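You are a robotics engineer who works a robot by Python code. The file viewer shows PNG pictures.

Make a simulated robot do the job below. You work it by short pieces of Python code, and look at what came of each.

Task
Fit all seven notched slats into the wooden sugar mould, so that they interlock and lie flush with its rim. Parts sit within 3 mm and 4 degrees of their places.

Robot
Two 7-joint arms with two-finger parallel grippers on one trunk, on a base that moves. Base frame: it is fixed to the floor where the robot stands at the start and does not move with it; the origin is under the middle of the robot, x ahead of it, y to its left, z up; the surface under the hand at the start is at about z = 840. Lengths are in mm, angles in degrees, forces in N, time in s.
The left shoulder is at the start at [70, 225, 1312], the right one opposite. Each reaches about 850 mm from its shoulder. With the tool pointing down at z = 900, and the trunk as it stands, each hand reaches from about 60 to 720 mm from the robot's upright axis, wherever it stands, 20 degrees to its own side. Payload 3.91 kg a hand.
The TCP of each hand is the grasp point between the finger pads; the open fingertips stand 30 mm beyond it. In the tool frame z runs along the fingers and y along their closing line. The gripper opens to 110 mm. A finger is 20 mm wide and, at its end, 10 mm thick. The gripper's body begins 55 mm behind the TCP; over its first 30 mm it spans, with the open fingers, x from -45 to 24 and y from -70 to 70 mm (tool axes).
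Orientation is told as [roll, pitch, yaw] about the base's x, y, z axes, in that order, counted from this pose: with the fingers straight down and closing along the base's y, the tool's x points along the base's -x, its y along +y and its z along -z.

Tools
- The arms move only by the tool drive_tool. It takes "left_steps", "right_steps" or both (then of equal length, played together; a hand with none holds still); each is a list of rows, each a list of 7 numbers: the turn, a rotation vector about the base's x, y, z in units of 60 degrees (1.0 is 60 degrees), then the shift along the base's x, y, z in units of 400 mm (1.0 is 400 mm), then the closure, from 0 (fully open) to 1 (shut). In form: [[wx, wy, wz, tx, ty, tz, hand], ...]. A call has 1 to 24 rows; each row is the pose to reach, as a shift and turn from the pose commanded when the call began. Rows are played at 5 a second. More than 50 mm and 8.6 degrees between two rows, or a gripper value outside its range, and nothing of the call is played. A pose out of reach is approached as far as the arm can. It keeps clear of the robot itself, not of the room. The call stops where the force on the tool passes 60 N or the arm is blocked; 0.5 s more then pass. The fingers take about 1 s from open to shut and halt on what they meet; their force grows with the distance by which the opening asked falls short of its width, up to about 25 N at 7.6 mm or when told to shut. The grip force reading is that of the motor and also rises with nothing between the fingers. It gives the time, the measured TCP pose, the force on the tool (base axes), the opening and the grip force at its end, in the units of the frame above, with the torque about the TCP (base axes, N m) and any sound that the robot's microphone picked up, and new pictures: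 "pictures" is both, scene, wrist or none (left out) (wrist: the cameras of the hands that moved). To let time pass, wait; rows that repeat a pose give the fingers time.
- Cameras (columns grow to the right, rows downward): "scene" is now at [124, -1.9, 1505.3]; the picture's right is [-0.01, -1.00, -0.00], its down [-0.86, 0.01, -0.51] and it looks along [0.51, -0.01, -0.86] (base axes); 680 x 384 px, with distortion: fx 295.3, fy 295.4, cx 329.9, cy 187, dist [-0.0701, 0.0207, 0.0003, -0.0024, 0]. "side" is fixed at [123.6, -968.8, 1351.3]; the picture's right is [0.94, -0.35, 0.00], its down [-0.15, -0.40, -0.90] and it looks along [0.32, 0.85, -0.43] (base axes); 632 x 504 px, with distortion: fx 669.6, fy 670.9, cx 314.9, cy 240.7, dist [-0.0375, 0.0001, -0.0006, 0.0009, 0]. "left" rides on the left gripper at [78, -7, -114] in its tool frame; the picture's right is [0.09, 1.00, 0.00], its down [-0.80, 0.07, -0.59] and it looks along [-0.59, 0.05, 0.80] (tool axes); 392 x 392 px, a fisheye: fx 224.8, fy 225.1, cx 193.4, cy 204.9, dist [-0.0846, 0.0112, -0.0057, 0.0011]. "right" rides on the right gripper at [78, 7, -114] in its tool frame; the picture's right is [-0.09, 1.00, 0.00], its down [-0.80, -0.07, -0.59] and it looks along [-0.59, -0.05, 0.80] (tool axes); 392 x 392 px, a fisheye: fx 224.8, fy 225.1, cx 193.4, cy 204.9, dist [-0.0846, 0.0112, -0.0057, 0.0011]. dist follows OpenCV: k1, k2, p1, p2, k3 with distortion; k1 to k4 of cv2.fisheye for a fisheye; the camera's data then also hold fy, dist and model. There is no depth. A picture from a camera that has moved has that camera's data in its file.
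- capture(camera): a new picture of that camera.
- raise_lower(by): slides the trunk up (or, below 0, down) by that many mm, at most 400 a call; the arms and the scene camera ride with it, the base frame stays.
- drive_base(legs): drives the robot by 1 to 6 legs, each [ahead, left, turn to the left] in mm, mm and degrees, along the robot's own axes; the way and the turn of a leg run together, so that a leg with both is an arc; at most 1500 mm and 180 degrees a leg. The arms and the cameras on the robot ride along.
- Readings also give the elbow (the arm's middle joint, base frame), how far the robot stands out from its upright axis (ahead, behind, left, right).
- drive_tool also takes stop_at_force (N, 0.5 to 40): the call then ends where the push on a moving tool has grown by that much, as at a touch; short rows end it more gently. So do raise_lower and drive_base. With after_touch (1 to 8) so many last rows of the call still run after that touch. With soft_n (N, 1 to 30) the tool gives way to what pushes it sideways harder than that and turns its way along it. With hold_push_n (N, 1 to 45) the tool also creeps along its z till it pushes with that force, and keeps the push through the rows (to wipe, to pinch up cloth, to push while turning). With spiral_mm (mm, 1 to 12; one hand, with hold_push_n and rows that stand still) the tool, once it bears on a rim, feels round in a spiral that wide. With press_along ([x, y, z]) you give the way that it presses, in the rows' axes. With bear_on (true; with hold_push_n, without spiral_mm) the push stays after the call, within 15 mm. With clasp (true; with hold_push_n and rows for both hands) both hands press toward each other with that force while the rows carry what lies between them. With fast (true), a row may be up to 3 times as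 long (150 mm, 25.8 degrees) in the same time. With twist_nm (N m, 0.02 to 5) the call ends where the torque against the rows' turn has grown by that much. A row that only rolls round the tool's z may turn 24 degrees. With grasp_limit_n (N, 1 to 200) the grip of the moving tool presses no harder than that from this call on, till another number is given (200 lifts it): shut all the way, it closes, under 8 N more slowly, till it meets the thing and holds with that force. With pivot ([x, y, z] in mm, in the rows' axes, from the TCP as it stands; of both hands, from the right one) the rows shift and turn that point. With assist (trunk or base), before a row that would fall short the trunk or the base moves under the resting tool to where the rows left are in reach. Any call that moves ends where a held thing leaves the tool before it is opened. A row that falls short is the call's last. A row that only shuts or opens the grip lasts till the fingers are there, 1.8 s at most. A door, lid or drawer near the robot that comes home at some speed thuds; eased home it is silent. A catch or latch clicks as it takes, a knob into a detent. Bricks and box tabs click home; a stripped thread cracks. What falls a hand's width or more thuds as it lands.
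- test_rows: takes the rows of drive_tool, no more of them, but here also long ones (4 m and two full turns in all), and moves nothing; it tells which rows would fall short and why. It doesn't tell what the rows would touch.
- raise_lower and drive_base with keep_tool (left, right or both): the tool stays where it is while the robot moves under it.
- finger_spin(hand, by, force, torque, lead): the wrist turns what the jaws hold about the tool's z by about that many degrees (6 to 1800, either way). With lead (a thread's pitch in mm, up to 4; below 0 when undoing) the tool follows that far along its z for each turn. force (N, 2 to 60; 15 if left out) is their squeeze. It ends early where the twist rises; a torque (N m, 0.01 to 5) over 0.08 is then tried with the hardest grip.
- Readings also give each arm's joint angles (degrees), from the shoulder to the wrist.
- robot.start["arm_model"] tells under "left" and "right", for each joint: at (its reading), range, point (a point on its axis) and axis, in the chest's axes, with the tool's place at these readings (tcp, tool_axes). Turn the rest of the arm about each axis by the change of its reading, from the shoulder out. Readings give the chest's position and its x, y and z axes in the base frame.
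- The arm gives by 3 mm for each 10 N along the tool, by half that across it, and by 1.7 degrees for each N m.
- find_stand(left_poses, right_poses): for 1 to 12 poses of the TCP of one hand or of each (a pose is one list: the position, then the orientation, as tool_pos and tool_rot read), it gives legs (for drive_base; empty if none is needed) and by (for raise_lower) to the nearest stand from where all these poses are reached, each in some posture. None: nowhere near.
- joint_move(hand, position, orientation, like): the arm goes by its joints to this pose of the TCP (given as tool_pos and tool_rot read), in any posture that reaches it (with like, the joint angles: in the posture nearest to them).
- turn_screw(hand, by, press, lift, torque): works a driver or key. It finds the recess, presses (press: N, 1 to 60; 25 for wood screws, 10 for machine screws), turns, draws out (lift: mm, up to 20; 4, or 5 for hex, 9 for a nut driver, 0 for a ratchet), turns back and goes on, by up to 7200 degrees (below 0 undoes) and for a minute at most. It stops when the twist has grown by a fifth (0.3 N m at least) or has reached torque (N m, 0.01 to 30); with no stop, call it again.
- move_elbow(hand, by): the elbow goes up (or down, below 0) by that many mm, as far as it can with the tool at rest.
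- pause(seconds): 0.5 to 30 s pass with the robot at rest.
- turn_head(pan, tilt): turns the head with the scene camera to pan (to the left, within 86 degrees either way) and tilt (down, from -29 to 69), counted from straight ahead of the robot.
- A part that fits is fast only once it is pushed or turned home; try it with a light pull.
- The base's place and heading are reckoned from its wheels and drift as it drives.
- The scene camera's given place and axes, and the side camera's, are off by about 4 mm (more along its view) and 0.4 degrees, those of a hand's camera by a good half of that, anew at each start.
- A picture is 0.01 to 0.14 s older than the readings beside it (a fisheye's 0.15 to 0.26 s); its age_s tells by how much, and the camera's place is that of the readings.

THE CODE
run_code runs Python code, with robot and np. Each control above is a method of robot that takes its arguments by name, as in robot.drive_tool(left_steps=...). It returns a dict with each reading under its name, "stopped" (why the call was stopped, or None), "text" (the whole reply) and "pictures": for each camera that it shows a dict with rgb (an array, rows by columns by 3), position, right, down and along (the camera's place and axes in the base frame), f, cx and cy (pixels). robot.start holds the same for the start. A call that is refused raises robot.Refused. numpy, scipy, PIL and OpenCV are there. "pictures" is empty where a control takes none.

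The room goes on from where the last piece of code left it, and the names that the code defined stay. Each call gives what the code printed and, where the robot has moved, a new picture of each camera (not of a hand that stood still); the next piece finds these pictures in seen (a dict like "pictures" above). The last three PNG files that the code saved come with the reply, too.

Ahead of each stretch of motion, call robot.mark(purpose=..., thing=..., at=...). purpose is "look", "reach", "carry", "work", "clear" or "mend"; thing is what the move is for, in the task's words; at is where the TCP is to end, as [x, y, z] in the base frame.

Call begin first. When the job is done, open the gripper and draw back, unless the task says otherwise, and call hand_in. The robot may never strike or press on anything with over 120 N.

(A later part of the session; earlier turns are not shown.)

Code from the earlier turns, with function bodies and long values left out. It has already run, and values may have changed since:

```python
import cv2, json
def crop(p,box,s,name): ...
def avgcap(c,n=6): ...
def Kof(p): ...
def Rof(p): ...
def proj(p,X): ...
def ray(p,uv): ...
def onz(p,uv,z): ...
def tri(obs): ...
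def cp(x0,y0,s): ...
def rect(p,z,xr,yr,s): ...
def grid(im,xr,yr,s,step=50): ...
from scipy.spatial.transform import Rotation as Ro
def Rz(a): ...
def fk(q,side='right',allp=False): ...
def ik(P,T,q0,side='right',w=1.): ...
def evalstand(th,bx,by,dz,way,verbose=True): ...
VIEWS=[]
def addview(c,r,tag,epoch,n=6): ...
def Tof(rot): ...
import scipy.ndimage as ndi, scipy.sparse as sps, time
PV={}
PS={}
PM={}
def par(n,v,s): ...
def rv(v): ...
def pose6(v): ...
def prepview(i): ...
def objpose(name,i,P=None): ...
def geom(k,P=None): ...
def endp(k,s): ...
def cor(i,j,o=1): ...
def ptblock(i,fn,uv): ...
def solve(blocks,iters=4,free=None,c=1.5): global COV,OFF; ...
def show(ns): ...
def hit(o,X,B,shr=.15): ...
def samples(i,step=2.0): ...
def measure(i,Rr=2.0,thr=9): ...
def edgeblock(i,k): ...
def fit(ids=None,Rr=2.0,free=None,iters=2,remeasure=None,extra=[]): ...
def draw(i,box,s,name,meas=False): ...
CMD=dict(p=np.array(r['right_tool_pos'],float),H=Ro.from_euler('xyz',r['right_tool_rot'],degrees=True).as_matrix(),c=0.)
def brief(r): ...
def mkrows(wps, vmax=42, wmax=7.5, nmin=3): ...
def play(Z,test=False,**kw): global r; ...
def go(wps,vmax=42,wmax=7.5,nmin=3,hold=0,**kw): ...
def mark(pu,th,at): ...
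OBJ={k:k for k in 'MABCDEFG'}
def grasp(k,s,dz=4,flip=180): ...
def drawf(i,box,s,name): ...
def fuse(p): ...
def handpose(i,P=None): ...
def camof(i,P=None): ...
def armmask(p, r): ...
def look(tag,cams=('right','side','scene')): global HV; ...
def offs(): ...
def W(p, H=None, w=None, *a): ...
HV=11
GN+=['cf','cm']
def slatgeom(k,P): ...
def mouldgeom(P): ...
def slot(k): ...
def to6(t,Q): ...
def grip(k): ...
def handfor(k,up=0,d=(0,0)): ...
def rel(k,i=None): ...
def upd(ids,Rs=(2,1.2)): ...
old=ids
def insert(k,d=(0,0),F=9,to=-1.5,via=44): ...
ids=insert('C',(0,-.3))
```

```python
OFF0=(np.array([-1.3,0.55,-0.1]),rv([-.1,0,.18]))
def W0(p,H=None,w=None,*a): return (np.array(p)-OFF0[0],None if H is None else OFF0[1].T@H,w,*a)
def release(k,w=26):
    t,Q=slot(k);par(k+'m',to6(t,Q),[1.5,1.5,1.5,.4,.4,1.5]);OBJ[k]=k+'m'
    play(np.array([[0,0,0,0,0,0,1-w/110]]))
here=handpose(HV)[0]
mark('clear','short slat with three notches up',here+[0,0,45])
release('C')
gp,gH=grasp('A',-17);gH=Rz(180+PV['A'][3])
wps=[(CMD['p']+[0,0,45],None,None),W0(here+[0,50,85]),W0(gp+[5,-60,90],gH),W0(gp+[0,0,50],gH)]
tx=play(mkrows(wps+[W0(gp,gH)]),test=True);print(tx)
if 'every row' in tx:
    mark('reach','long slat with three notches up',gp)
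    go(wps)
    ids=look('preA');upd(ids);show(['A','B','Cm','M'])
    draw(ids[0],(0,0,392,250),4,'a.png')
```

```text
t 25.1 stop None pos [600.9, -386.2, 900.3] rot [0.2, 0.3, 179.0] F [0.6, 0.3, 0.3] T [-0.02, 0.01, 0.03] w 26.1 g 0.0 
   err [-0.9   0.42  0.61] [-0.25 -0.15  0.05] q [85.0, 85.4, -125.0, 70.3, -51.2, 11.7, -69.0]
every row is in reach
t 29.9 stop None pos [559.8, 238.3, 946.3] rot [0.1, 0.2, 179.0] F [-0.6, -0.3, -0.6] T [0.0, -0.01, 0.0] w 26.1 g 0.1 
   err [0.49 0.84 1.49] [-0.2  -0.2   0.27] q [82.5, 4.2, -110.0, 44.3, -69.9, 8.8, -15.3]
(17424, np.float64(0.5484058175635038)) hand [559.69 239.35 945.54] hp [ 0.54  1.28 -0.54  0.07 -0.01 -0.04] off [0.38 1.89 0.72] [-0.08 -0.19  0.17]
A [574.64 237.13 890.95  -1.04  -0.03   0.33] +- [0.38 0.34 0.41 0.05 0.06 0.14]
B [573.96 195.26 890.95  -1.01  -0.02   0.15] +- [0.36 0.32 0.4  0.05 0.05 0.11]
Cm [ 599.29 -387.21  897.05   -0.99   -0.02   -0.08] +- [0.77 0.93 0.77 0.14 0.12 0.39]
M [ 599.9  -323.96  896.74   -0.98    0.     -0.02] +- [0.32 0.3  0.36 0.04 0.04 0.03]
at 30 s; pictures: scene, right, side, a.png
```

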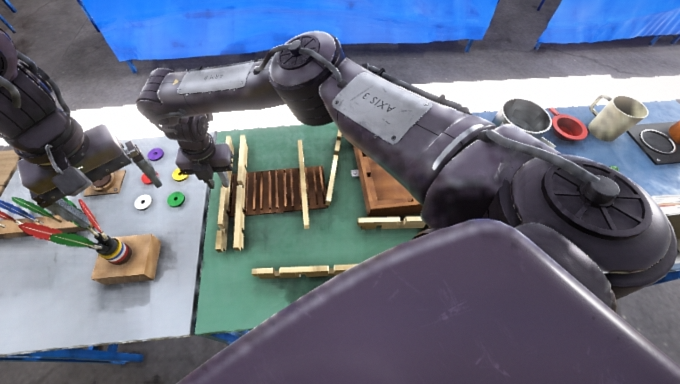

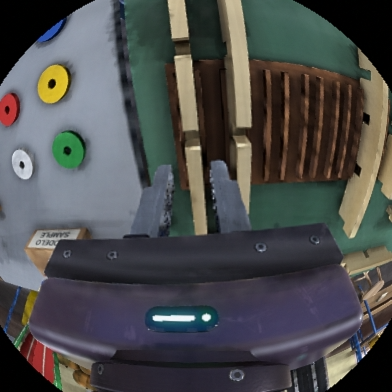

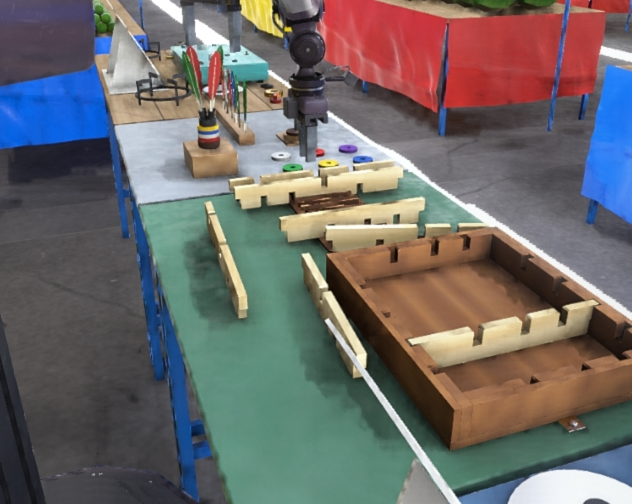

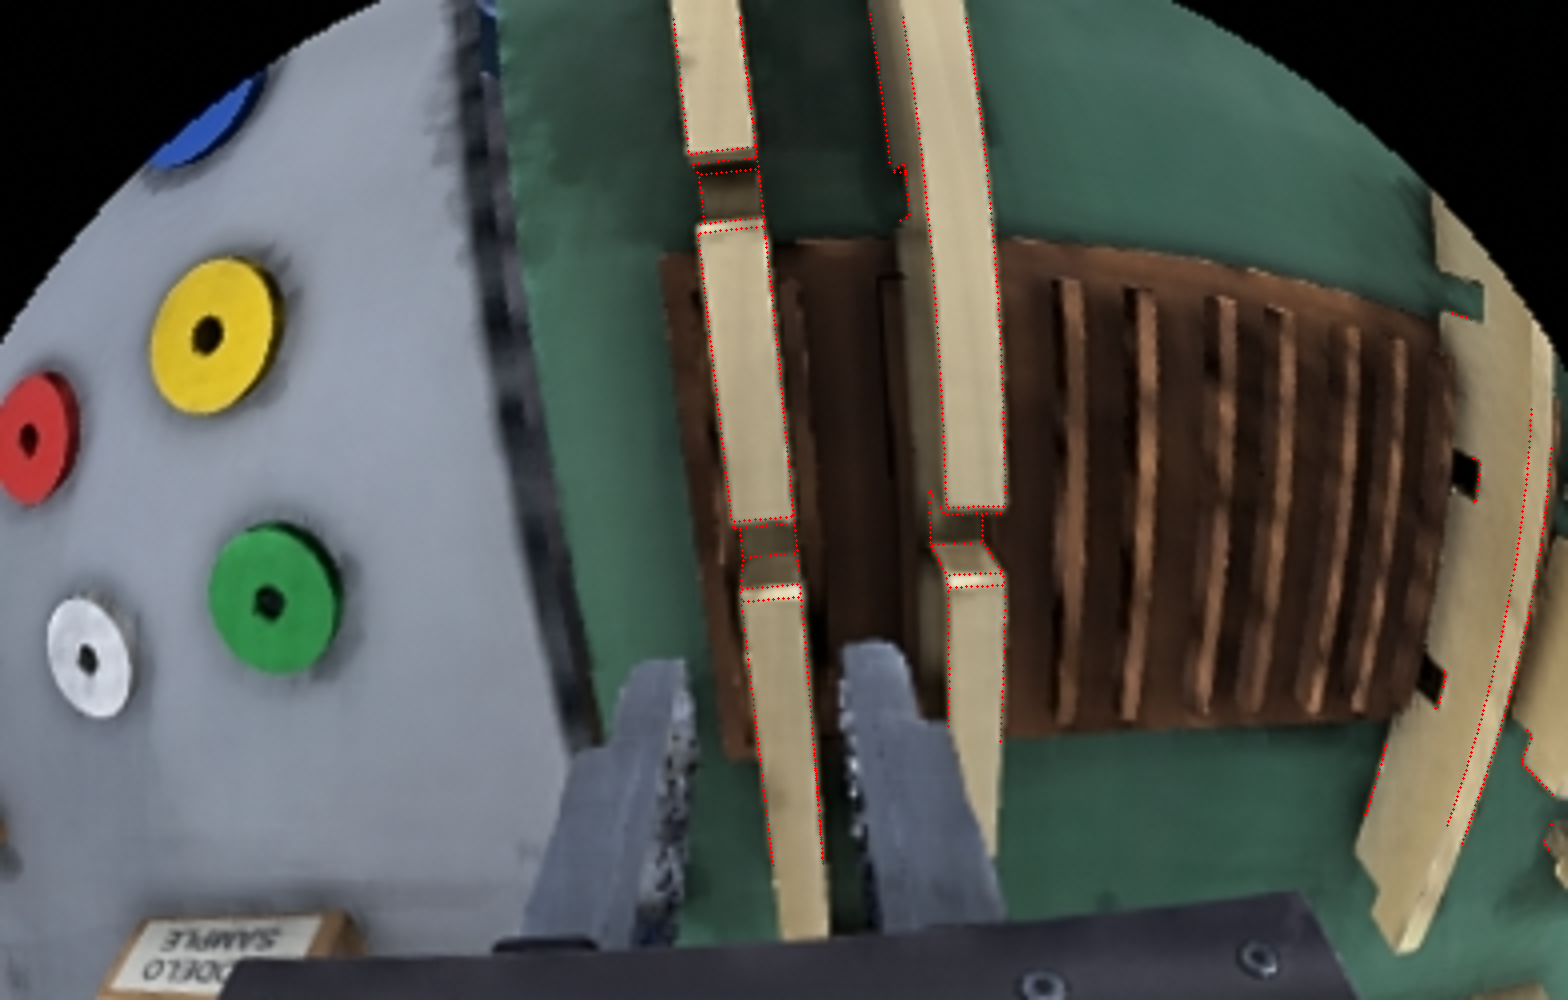

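```python
print(PV['Ch'])
HY=PV['Ch'][1]
def grasp(k,s,dz=4,flip=180,level=True):
    t,Q=pose6(PV[k]);Hh=(Rz(PV[k][3]) if level else Q)@Rz(flip+.1)
    return t+Q@np.array([s,0,dz])-Hh@[0,HY,0],Hh
def grip(k):
    o,Hh=handpose(HV);t,Q=pose6(PV[k]);v=to6(Hh.T@(t-o),Hh.T@Q);print('in hand before',v)
    assert abs(v[1]-HY)<2.0
    v[1]=HY;v[3]=np.round(v[3]/180)*180-.1;v[5]=0
    par(k+'h',v,[1,.3,1,.2,.5,.2]);OBJ[k]=k+'h'
    play(np.array([[0,0,0,0,0,0,1.]]))
gp,gH=grasp('A',-17)
go([W(gp+[0,0,30],gH),W(gp,gH)],vmax=22)
ids=look('atA',('right',));upd(ids)
grip('A')
tp,tH=handfor('A',52)
wps=[(CMD['p']+[0,0,45],None,None),W0(gp+[0,-40,85],gH),W0(tp+[0,90,35],tH),W0(tp+[0,0,15],tH),W0(tp,tH)]
Z=mkrows(wps);print(len(Z),play(Z,test=True))
```

```text
[  1.77   0.6   -5.28 179.92   0.23  -0.01]
t 31.3 stop None pos [557.9, 237.6, 894.1] rot [0.1, 0.2, 179.0] F [0.3, -0.9, -0.4] T [0.01, 0.03, 0.01] w 26.1 g 0.0 
   err [ 0.63  1.47 -0.12] [-0.18 -0.39  0.11] q [76.5, -0.5, -113.1, 34.3, -65.4, 10.1, -18.4]
(17819, np.float64(0.5521269839230364)) hand [558.29 237.31 894.45] hp [ 0.26 -0.69  0.21  0.01 -0.01 -0.03] off [1.01 1.18 0.23] [-0.16 -0.36  0.  ]
in hand before [ -16.26   -0.37   -3.65 -179.91    0.16    0.37]
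t 32.6 stop None pos [555.9, 237.0, 892.8] rot [0.0, -0.5, 178.9] F [-0.9, 1.0, 0.7] T [0.03, -0.01, 0.04] w 11.7 g 25.1 
   err [-1.37  0.87 -1.42] [-0.07  0.31  0.01] q [76.4, -0.5, -113.0, 33.9, -65.5, 10.7, -18.8]
21 every row is in reach
at 33 s; pictures: scene, right, side
```

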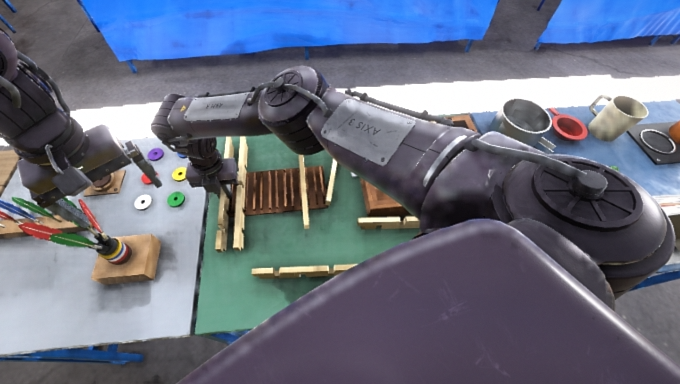

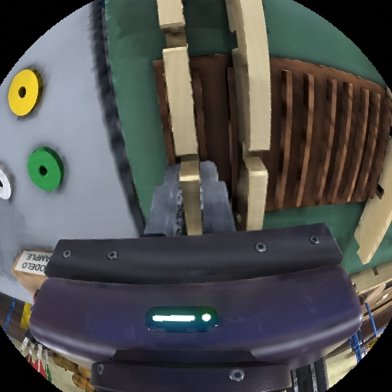

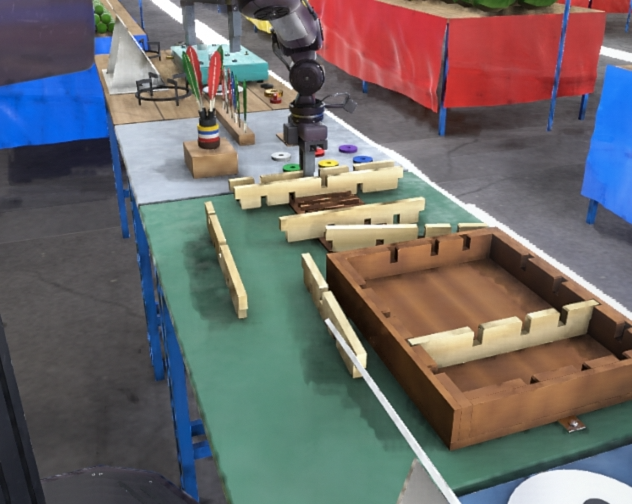

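```python
PS['Ah'][:]=[2,.3,2,.2,1,.2]
ids=look('gripA',('right','side'));upd(ids,(3,2,1.2));show(['Ah'])
for i in ids: VIEWS[i]['off']=True
tp,tH=handfor('A',54)
wps=[(CMD['p']+[0,0,45],None,None),W0(gp+[0,-40,85],gH),W0(tp+[0,90,35],tH),W0(tp+[0,0,15],tH),W0(tp,tH)]
mark('carry','long slat with three notches up',handfor('A')[0])
go(wps)
ids=look('rimA');upd(ids,(3,2,1.2));show(['M','Ah','Cm']);print('rel',rel('A'),rel('C'))
draw(ids[0],(0,0,392,250),4,'a.png');draw(ids[1],(310,200,632,440),5,'b.png')
```

```text
(19777, np.float64(0.5464151581329967)) hand [557.58 238.   893.53] hp [ 1.74  1.2   0.33  0.03 -0.06  0.01] off [ 0.31  1.87 -0.69] [-0.08  0.19  0.06]
Ah [ -16.39    0.56   -2.72 -179.95   -0.34    0.  ] +- [0.26 0.17 0.34 0.08 0.13 0.15]
t 37.8 stop None pos [553.2, -339.6, 954.2] rot [0.0, -0.2, -91.3] F [-0.4, -0.2, -0.9] T [0.0, 0.01, -0.01] w 11.7 g 24.6 
   err [-1.4   0.54  0.57] [ 0.06 -0.02 -0.14] q [97.7, 98.4, -122.1, 91.2, -65.5, -2.0, -155.2]
(20508, np.float64(0.5496188473834487)) hand [ 553.43 -341.3   953.53] hp [-0.57 -1.99 -0.75 -0.08 -0.03  0.02] off [-1.17 -1.16 -0.11] [-0.07 -0.04 -0.18]
M [ 599.7  -323.27  896.82   -0.96    0.04   -0.01] +- [0.26 0.25 0.34 0.03 0.04 0.03]
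Ah [ -16.21    0.18   -2.38 -180.35   -0.13    0.02] +- [0.22 0.15 0.32 0.06 0.09 0.14]
Cm [ 599.65 -385.77  896.57   -0.93    0.04   -0.33] +- [0.3  0.27 0.36 0.05 0.05 0.24]
rel [-2.62 -0.02 54.2  -0.72  0.19 -0.03] [ 1.    0.8  -0.26  0.03  0.   -0.32]
at 38 s; pictures: scene, right, side, a.png, b.png
```

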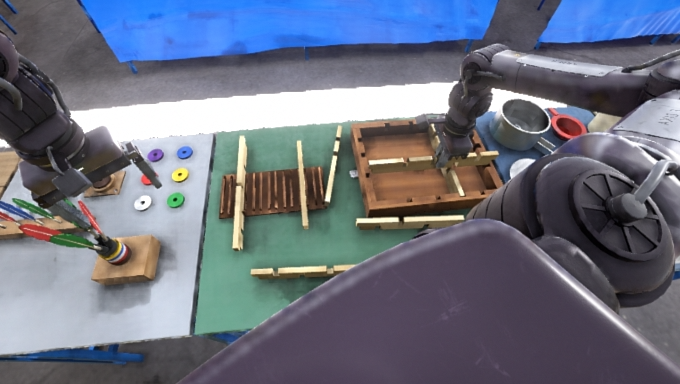

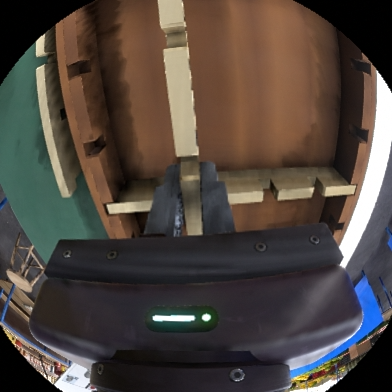

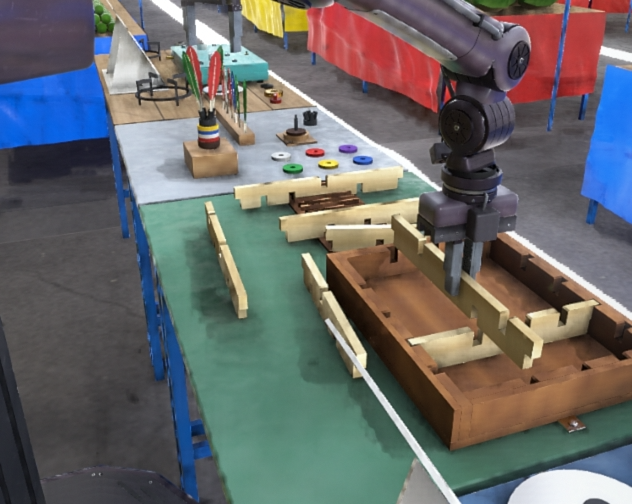

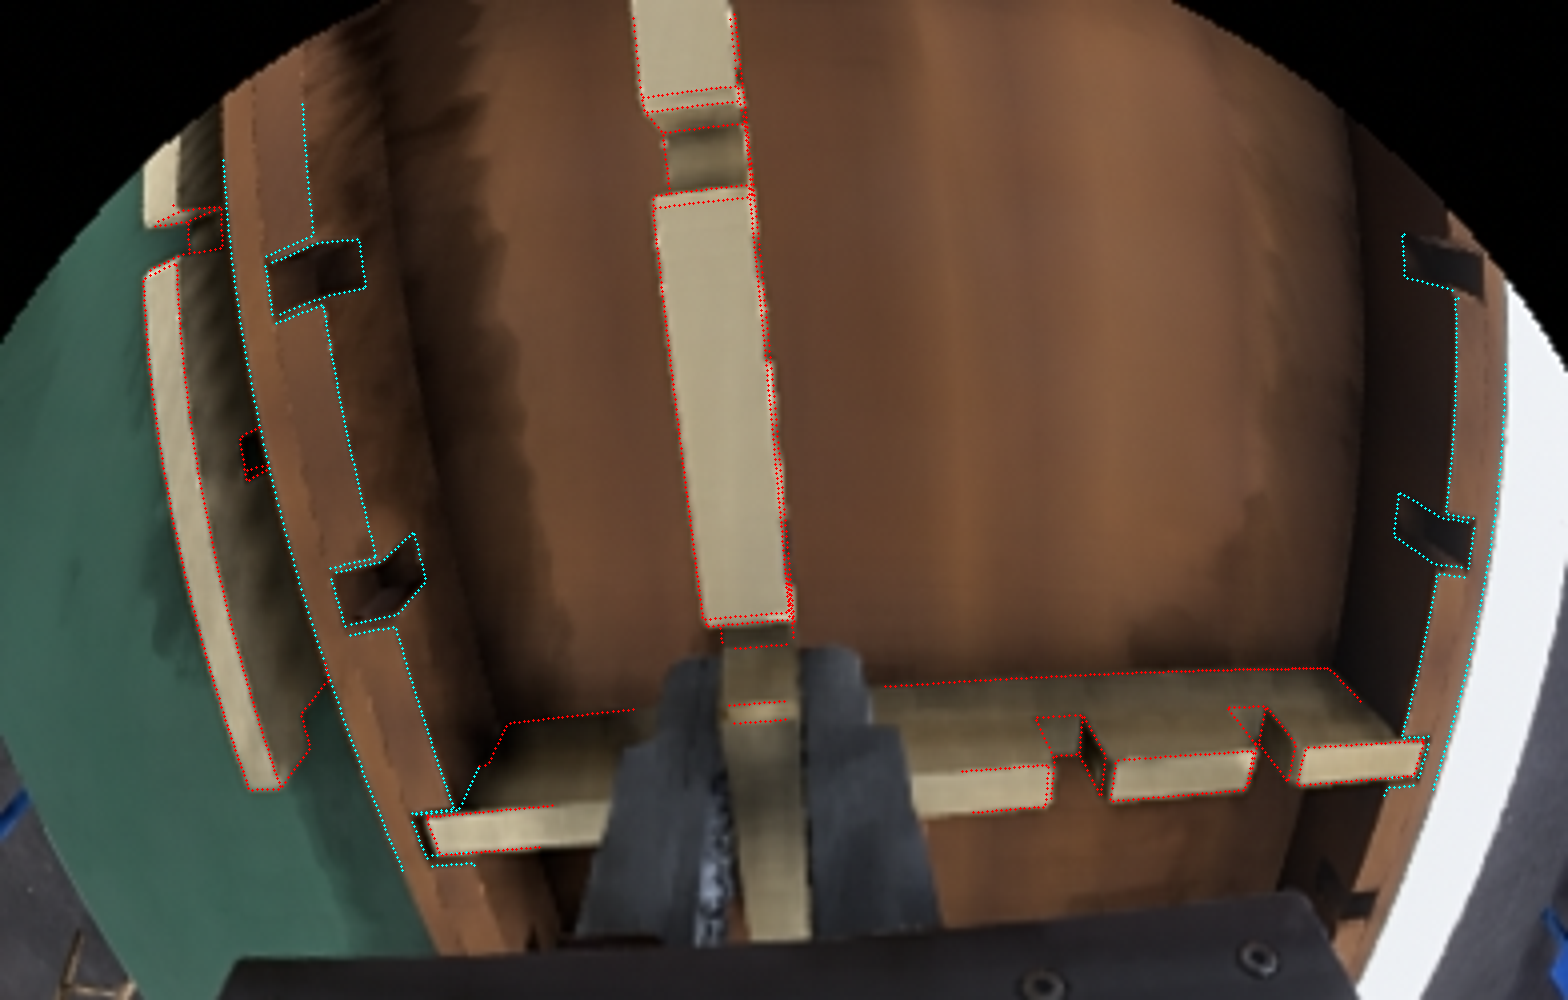

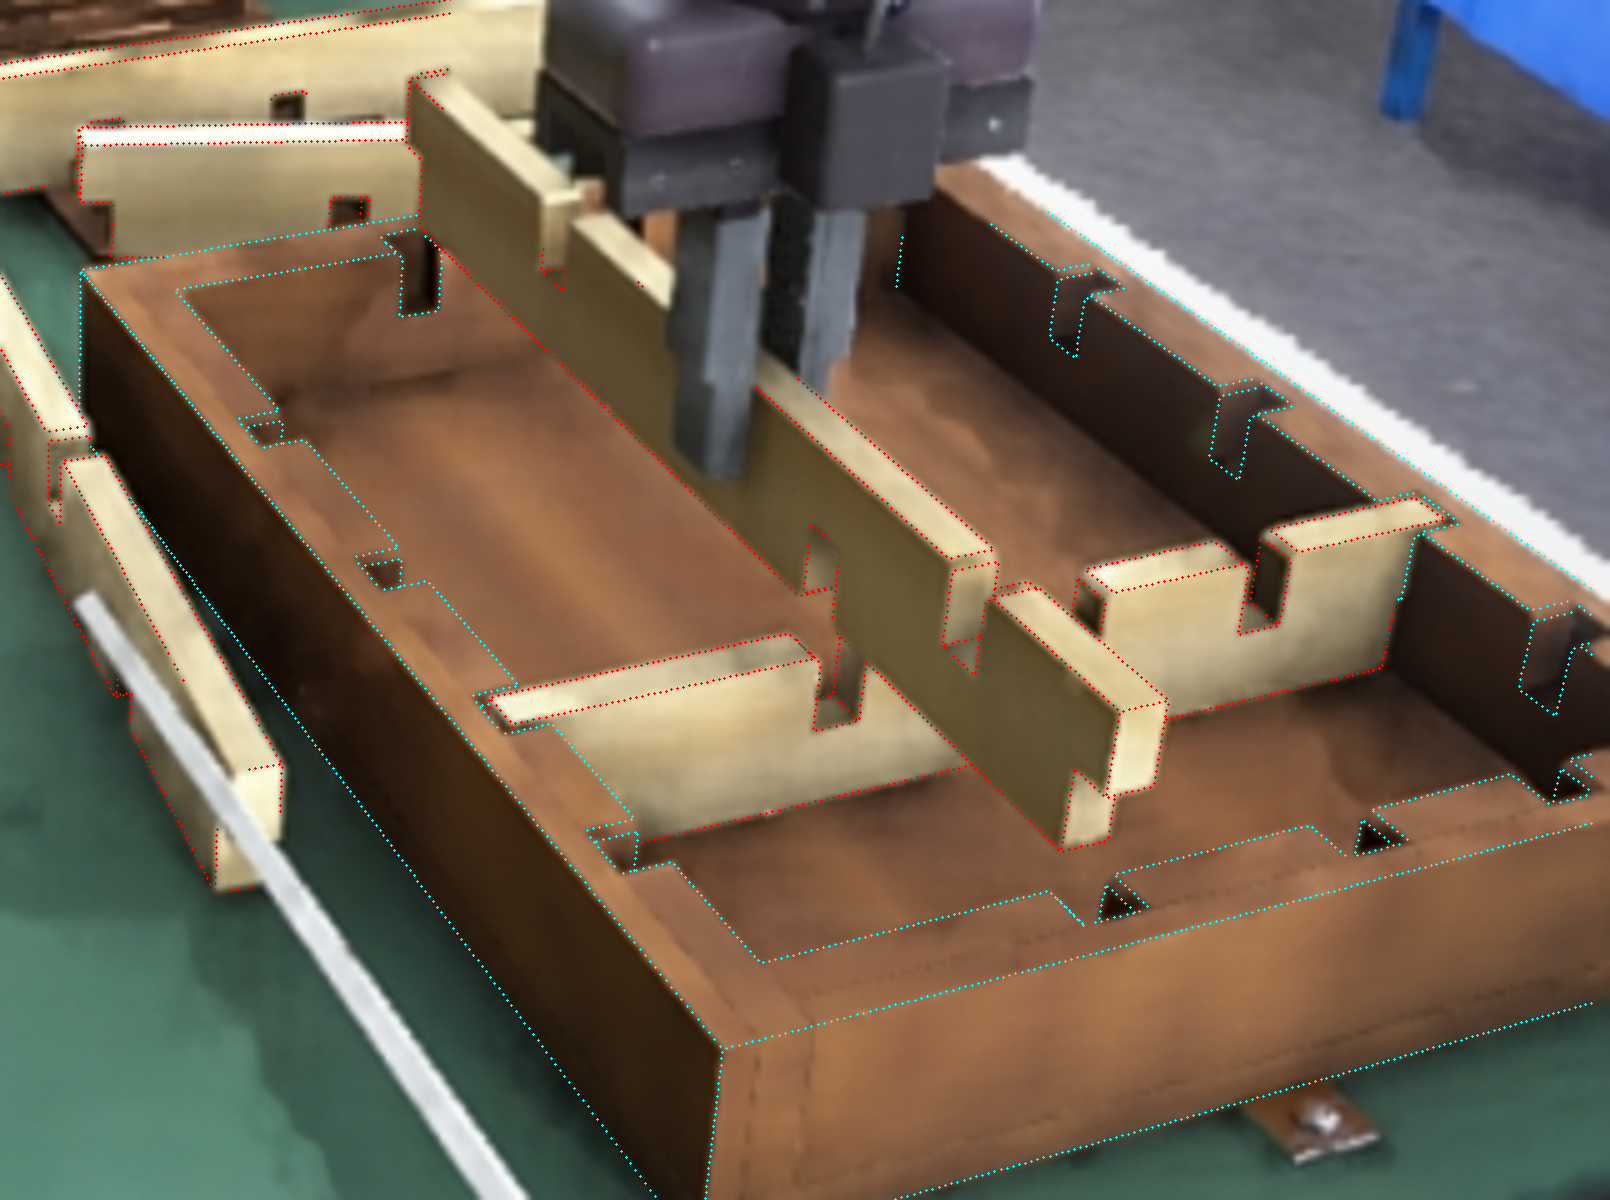

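```python
for n in PS:
    if n.startswith('hp'): PS[n][:]=[1,1,.8,.13,.13,.13]
_look=look
def look(*a,**k):
    ids=_look(*a,**k);PS[VIEWS[HV]['hp']][:]=[1,1,.8,.13,.13,.13];return ids
t=time.time();print(fit(Rr=1.2),fit(Rr=1.2,remeasure=[]),time.time()-t)
show(['M','Ah','Ch','Cm','c_right']+GN);print('rel',rel('A'),rel('C'))
for i,p in enumerate(VIEWS):
    if p['cam']=='right' and not p.get('off'): print(i,p['tag'],PV[p['hp']],p['tcp_cam']-p['tcp_read'],(handpose(i)[0]-p['cmd']['p']) if 'cmd' in p else '')
ims=[p['rgb'][0:240,140:240] for p in VIEWS if p['cam']=='right' and p['tag'] in('overC','gripA','rimA')]
crop(np.concatenate(ims,1),(0,0,300,240),5,'a.png')
for im in ims:
    o=[]
    for v in (12,70,100,140):
        g=np.gradient(im[v-2:v+3,:,1].astype(float).mean(0));u=np.arange(100)
        a=np.argmax(g[10:45])+10;b=np.argmin(g[a:a+32])+a
        cen=lambda m:(u[m-2:m+3]*np.abs(g[m-2:m+3])**2).sum()/(np.abs(g[m-2:m+3])**2).sum()
        o.append((cen(a),cen(b)))
    print(np.array(o).ravel())
```

```text
(20526, np.float64(0.5471703677861586)) (20526, np.float64(0.547046490593227)) 7.938558101654053
M [ 599.79 -323.48  896.92   -0.96    0.03   -0.02] +- [0.42 0.41 0.4  0.06 0.04 0.04]
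Ah [ -16.44    0.31   -2.28 -180.36   -0.05    0.02] +- [0.26 0.17 0.33 0.07 0.11 0.14]
Ch [  1.93   0.58  -5.33 179.94   0.25  -0.05] +- [0.25 0.17 0.31 0.07 0.08 0.15]
Cm [ 599.6  -386.14  896.81   -0.95    0.01   -0.29] +- [0.46 0.45 0.42 0.07 0.06 0.21]
c_right [ 1.93 -0.39  1.13  0.13 -0.07  0.21] +- [0.21 0.3  0.32 0.06 0.05 0.06]
ab [126.74 166.43] +- [0.14 0.17]
wall [21.7] +- [0.05]
slot [12.91 13.21 22.21] +- [0.05 0.07 0.13]
mh [55.08] +- [0.12]
U [-45.73  24.02  81.02] +- [0.07 0.06 0.1 ]
V [  80.22    3.65  -63.36 -120.3 ] +- [0.12 0.08 0.11 0.14]
th [12.02] +- [0.03]
H [43.52] +- [0.07]
ear [ 9.74 -1.55] +- [0.07 0.08]
nw [13.18] +- [0.05]
cf [2.03 2.05] +- [0.04 0.1 ]
cm [1.92 2.11] +- [0.06 0.08]
rel [-2.83  0.02 54.24 -0.79  0.25 -0.02] [ 0.85  0.71 -0.13  0.01 -0.01 -0.27]
3 start [ 0.27  0.01 -0.53  0.12  0.03 -0.01] [ 0.62  0.47 -1.48] 
6 v1 [ 0.55  0.28  0.3  -0.02 -0.02  0.01] [ 0.59  0.2  -0.13] 
9 v2 [-0.58 -0.2  -0.4  -0.03  0.09  0.04] [-1.08  1.34  0.9 ] 
11 preC [-0.14  0.1  -0.05 -0.03 -0.07  0.02] [-0.04 -1.8   0.42] [-1.54  0.93 -0.44]
12 atC [-0.61 -0.93  0.18 -0.02 -0.1   0.01] [0.59 0.1  1.33] [-1.87  0.46  0.41]
13 overC [ 0.9   1.19  0.4  -0.12  0.04  0.04] [0.96 0.87 0.49] [-0.55  1.63 -0.01]
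18 rimC2 [-0.23 -0.51  0.76  0.32  0.   -0.03] [ 0.3  -0.24  2.05] [-1.22  0.08  1.06]
20 inC [-0.27  1.03  0.36 -0.02  0.04 -0.03] [-0.46 -0.37  0.45] [-1.41  0.97  1.89]
22 preA [ 0.42  1.42 -0.61  0.04 -0.   -0.05] [-1.31 -0.47 -0.45] [0.25 2.02 0.66]
25 atA [ 0.12 -0.89  0.24  0.   -0.01 -0.03] [0.27 0.79 0.27] [0.88 0.97 0.25]
28 rimA [-0.68 -2.63 -0.72 -0.06 -0.04 -0.03] [1.6  0.58 0.15] [-1.28 -1.81 -0.08]
[19.16 43.29 29.77 50.21 29.1  52.81 33.76 56.91]
[17.6  42.17 24.39 48.93 27.95 52.83 33.43 56.4 ]
[18.44 43.64 24.6  50.   28.48 53.24 33.71 55.52]
at 38 s; pictures: a.png
```

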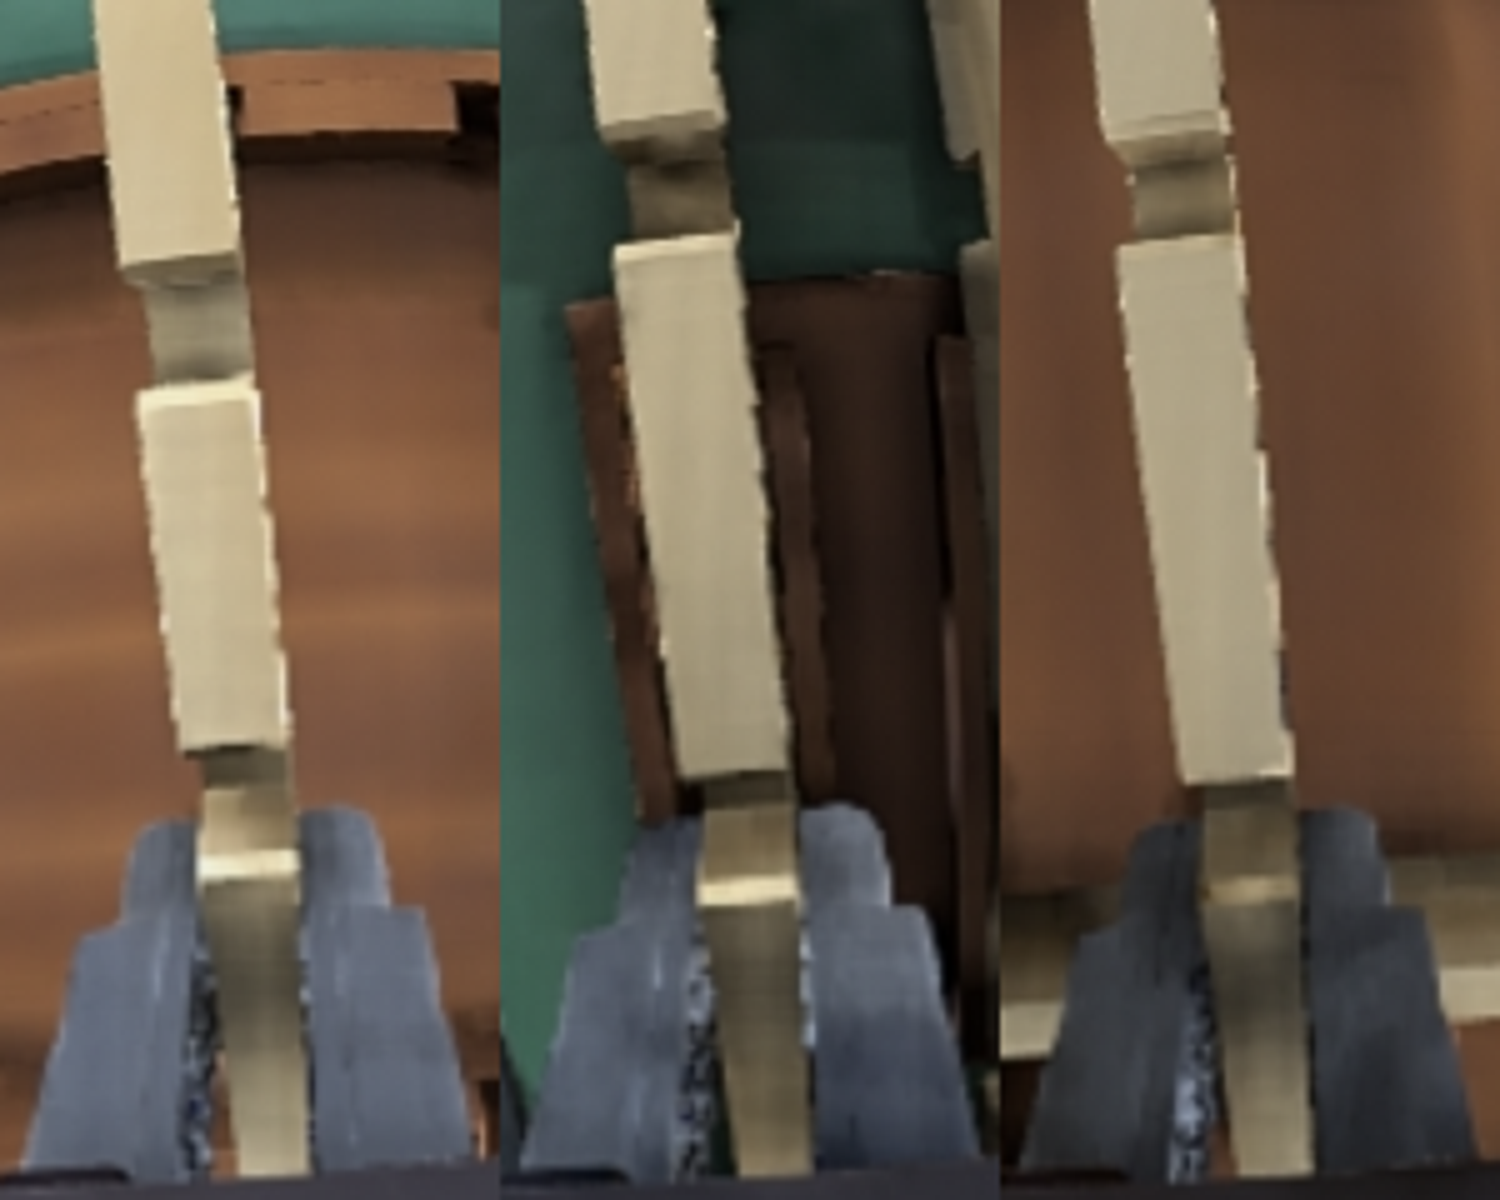

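```python
def cross(k,ids):
    keep={n:PV[n].copy() for n in PV};hp=VIEWS[HV]['hp'];ks=PS[hp].copy();km=PM[hp].copy();PM[hp]=PV[hp].copy();PS[hp][:]=[5,5,.5,.1,.1,1]
    for i in ids:
        solve([edgeblock(i,o) for o in VIEWS[i]['meas']],3,free=[hp,'v%d'%i]);print(VIEWS[i]['cam'],rel(k),np.sqrt(np.diag(COV))[OFF[hp]:OFF[hp]+6]);PV.update({n:v.copy() for n,v in keep.items()})
    PS[hp][:]=ks;PM[hp]=km
cross('A',ids)
draw(ids[2],(340,100,520,230),8,'c.png')
```

```text
right [-3.04 -0.12 54.18 -0.81  0.16  0.02] [0.12 0.11 0.07 0.06 0.05 0.03]
side [-2.26  0.08 54.28 -0.63  0.12 -0.07] [0.45 0.62 0.44 0.07 0.09 0.06]
scene [-2.83 -0.33 54.25 -0.76  0.25 -0.02] [0.7  5.   0.5  0.1  0.1  0.27]
at 38 s; pictures: c.png
```

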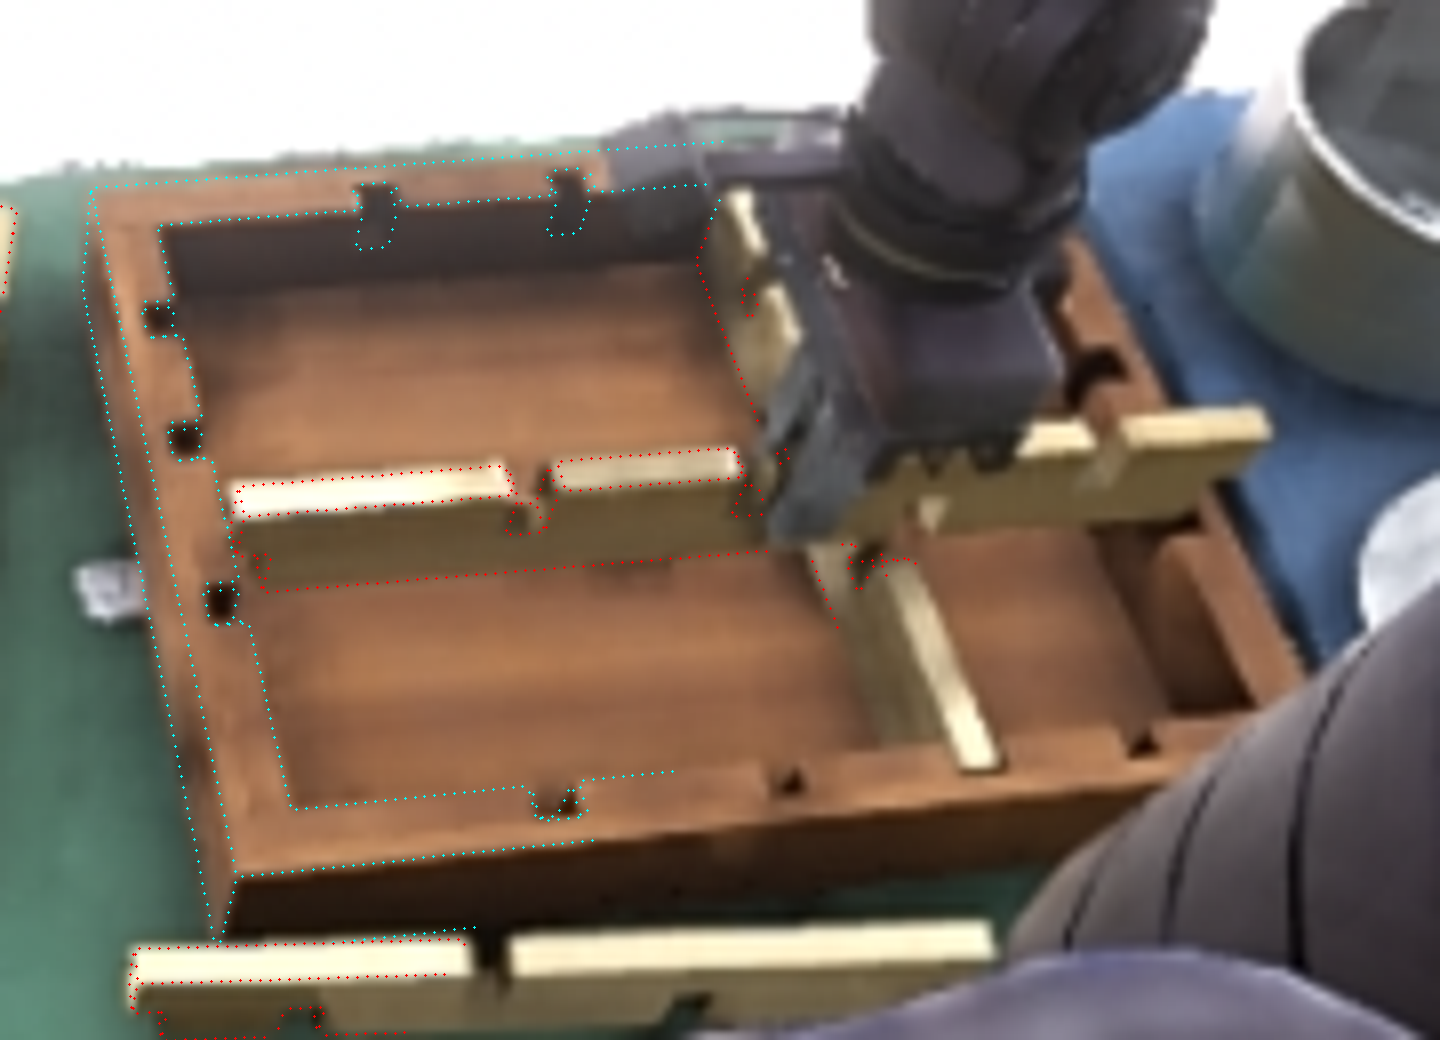

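```python
go([W(*handfor('A',47.5,(0.2,-.3)))],vmax=5)
ids=look('rimA2');upd(ids);e=rel('A');print('rel',e)
if abs(e[0]-.2)<1 and abs(e[1])<1.2 and abs(e[3])<.35: ids=insert('A',(0.2,-.3))
```

```text
t 38.8 stop None pos [555.5, -337.9, 946.6] rot [-0.2, 0.3, -90.4] F [0.5, -0.3, -0.5] T [-0.04, 0.0, 0.0] w 11.7 g 24.5 
   err [ 0.43 -0.26 -0.22] [ 0.31  0.15 -0.02] q [96.9, 97.5, -122.9, 90.6, -63.8, -1.0, -155.8]
(23250, np.float64(0.5605204822999195)) hand [ 553.76 -337.67  948.15] hp [-1.06  0.03  1.24  0.07 -0.12 -0.  ] off [-1.31 -0.03  1.33] [ 0.31  0.07 -0.05]
rel [ 1.36 -0.07 48.63  0.36 -0.55  0.03]
at 39 s; pictures: scene, right, side
```

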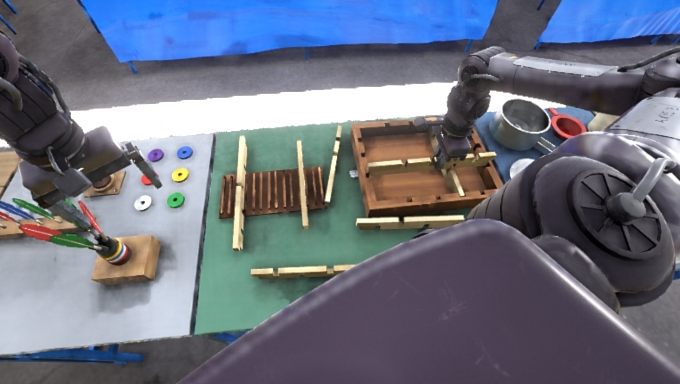

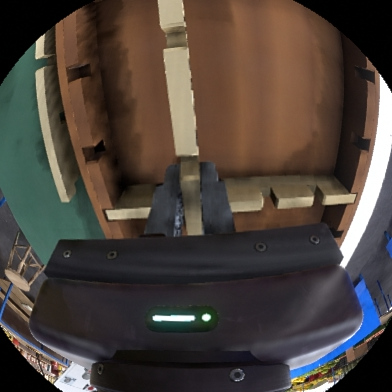

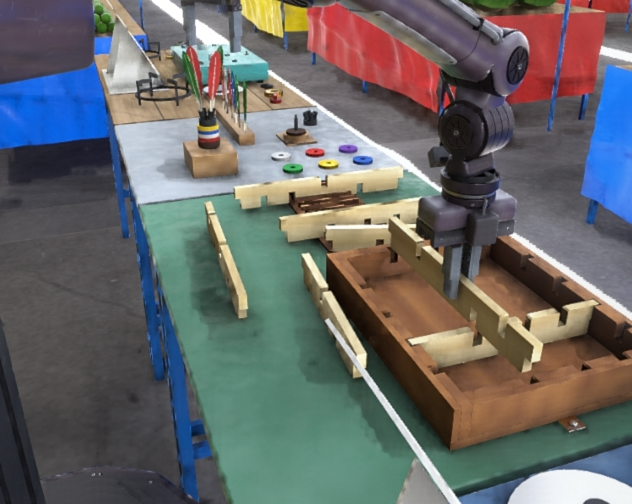

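```python
def offs1(i):
    o,Hh=handpose(i);c=VIEWS[i]['cmd'];return np.r_[o-c['p'],np.degrees(Ro.from_matrix(Hh@c['H'].T).as_rotvec())]
BLEND=None
def offs():
    v=offs1(HV) if BLEND is None or BLEND[0][0]!=HV else sum(w*offs1(i) for i,w in BLEND)
    return v[:3],rv(v[3:])
BLEND=[(HV,.65),(28,.35)]
ids=insert('A',(0.2,-.3))
```

```text
t 41.9 stop None pos [553.9, -337.9, 900.3] rot [0.2, 0.3, -90.8] F [-0.1, -2.9, 5.5] T [0.25, 0.01, -0.04] w 11.7 g 24.8 
   err [-1.06  0.86  2.96] [ 0.68 -0.26 -0.13] q [90.5, 91.5, -128.6, 86.4, -51.5, 2.3, -153.0]
(25161, np.float64(0.555592190658844)) hand [ 553.96 -338.12  899.66] hp [-0.04  0.12 -0.52  0.09  0.07  0.01] off [-1.    0.64  2.31] [ 0.78 -0.19 -0.06]
rel [ 0.96 -0.46  0.   -0.04  0.   -0.23] slip [-0.04  0.09 -0.09 -0.12  0.69 -0.04]
at 42 s; pictures: scene, right, side, b.png
```

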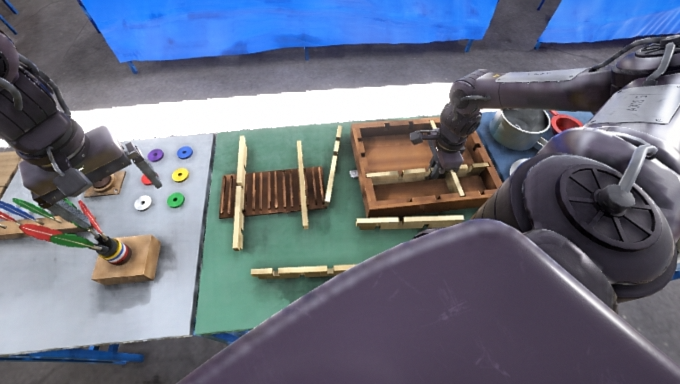

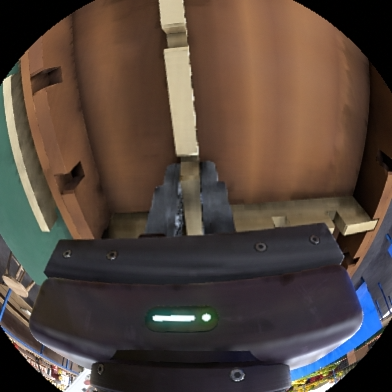

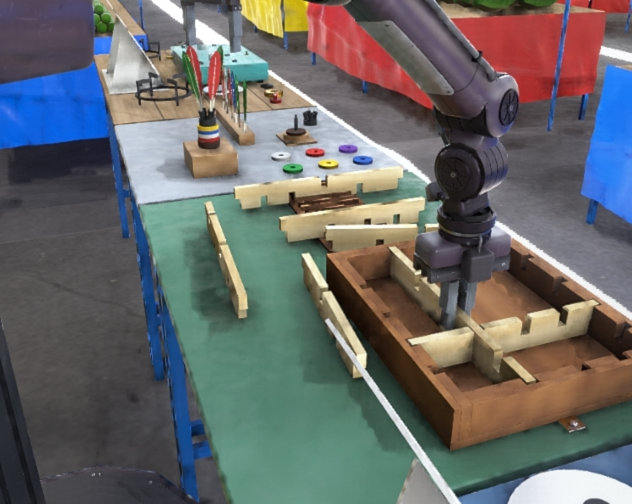

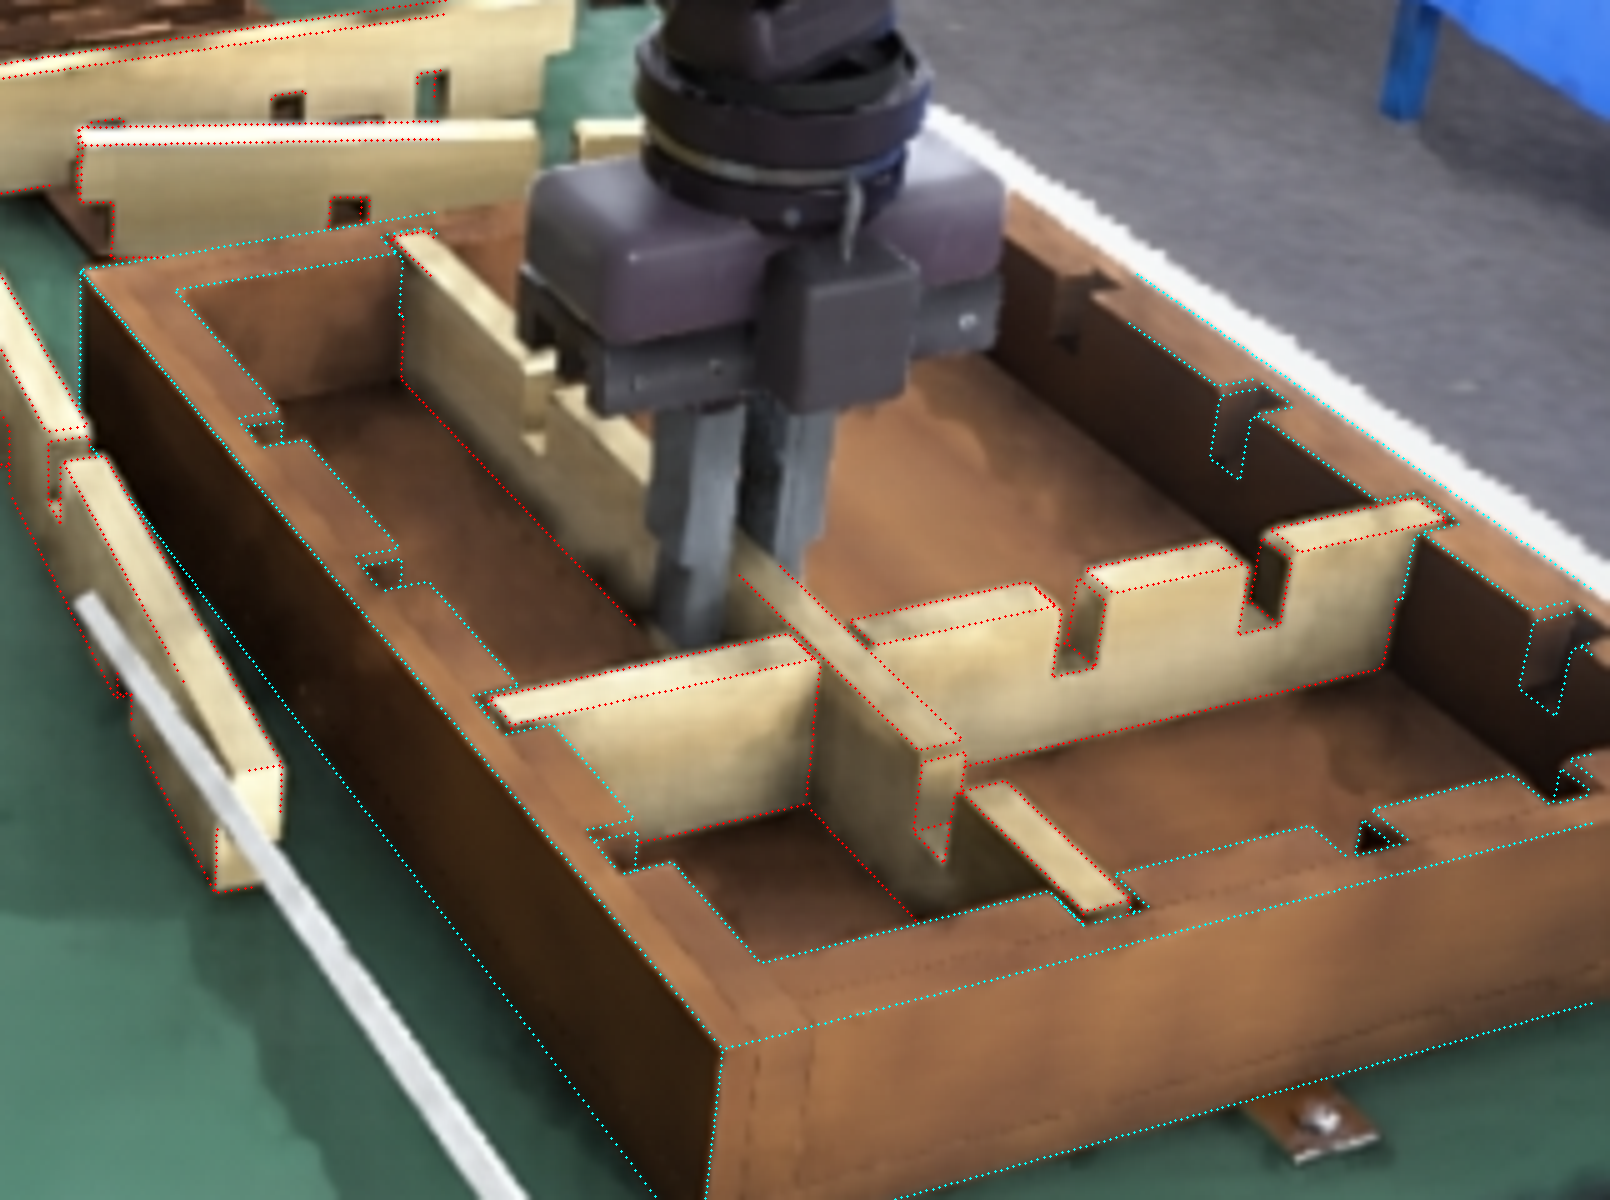

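```python
def release(k,w=26):
    t,Q=slot(k);OBJ[k]=k+'m';par(k+'m',to6(t,Q),1)
    for j in OBJ:
        if 'm' in OBJ[j]:
            v=PV[OBJ[j]].copy();OBJ[j]='%sm%d'%(j,len(VIEWS));par(OBJ[j],v,[1,1,1.5,.3,.4,1.])
    play(np.array([[0,0,0,0,0,0,1-w/110]]))
here=handpose(HV)[0]
mark('clear','long slat with three notches up',here+[0,0,45])
release('A',30)
gp,gH=grasp('E',-2,level=False)
wps=[(CMD['p']+[0,0,45],None,None),W0(here+[8,35,75],CMD['H']@Rz(-8)),W0(gp+gH@[0,0,50]+[-5,-30,22],gH),W0(gp+gH@[0,0,50],gH)]
tx=play(mkrows(wps+[W0(gp,gH)]),test=True);print(tx)
if 'every row' in tx:
    mark('reach','short slat leaning by the rack',gp)
    go(wps)
    ids=look('preE');upd(ids);show(['E','M']);print(rel('A'),rel('C'))
    draw(ids[0],(0,0,392,250),4,'a.png')
```

```text
t 43.5 stop None pos [553.5, -338.0, 900.1] rot [0.0, 0.3, -90.7] F [0.1, -0.3, 0.0] T [0.01, -0.01, 0.03] w 29.8 g 0.2 
   err [-1.46  0.76  2.76] [ 0.69 -0.06 -0.03] q [90.5, 91.6, -128.5, 86.5, -51.8, 2.3, -153.0]
every row is in reach
t 47.7 stop None pos [624.0, -72.1, 941.4] rot [-5.1, -1.4, 164.3] F [-0.1, 0.1, -0.7] T [-0.01, 0.0, -0.01] w 29.8 g 0.0 
   err [-1.49  0.24 -0.65] [ 0.06  0.08 -0.04] q [84.1, 59.9, -109.8, 82.1, -60.5, 3.3, -20.7]
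(28055, np.float64(0.5510173683611289)) hand [624.1  -71.34 943.21] hp [-0.49  0.05  1.85 -0.09  0.09  0.05] off [-1.39  1.    1.16] [-0.06  0.1  -0.06]
E [626.04 -68.1  887.9  -15.58   1.29   4.9 ] +- [0.3  0.29 0.31 0.06 0.05 0.14]
M [ 599.94 -323.57  896.71   -0.95    0.04   -0.02] +- [0.31 0.31 0.31 0.05 0.04 0.03]
[ 0.92 -0.6  -0.06 -0.03 -0.01 -0.03] [ 0.69  0.42 -0.07 -0.06 -0.07 -0.14]
at 48 s; pictures: scene, right, side, a.png
```

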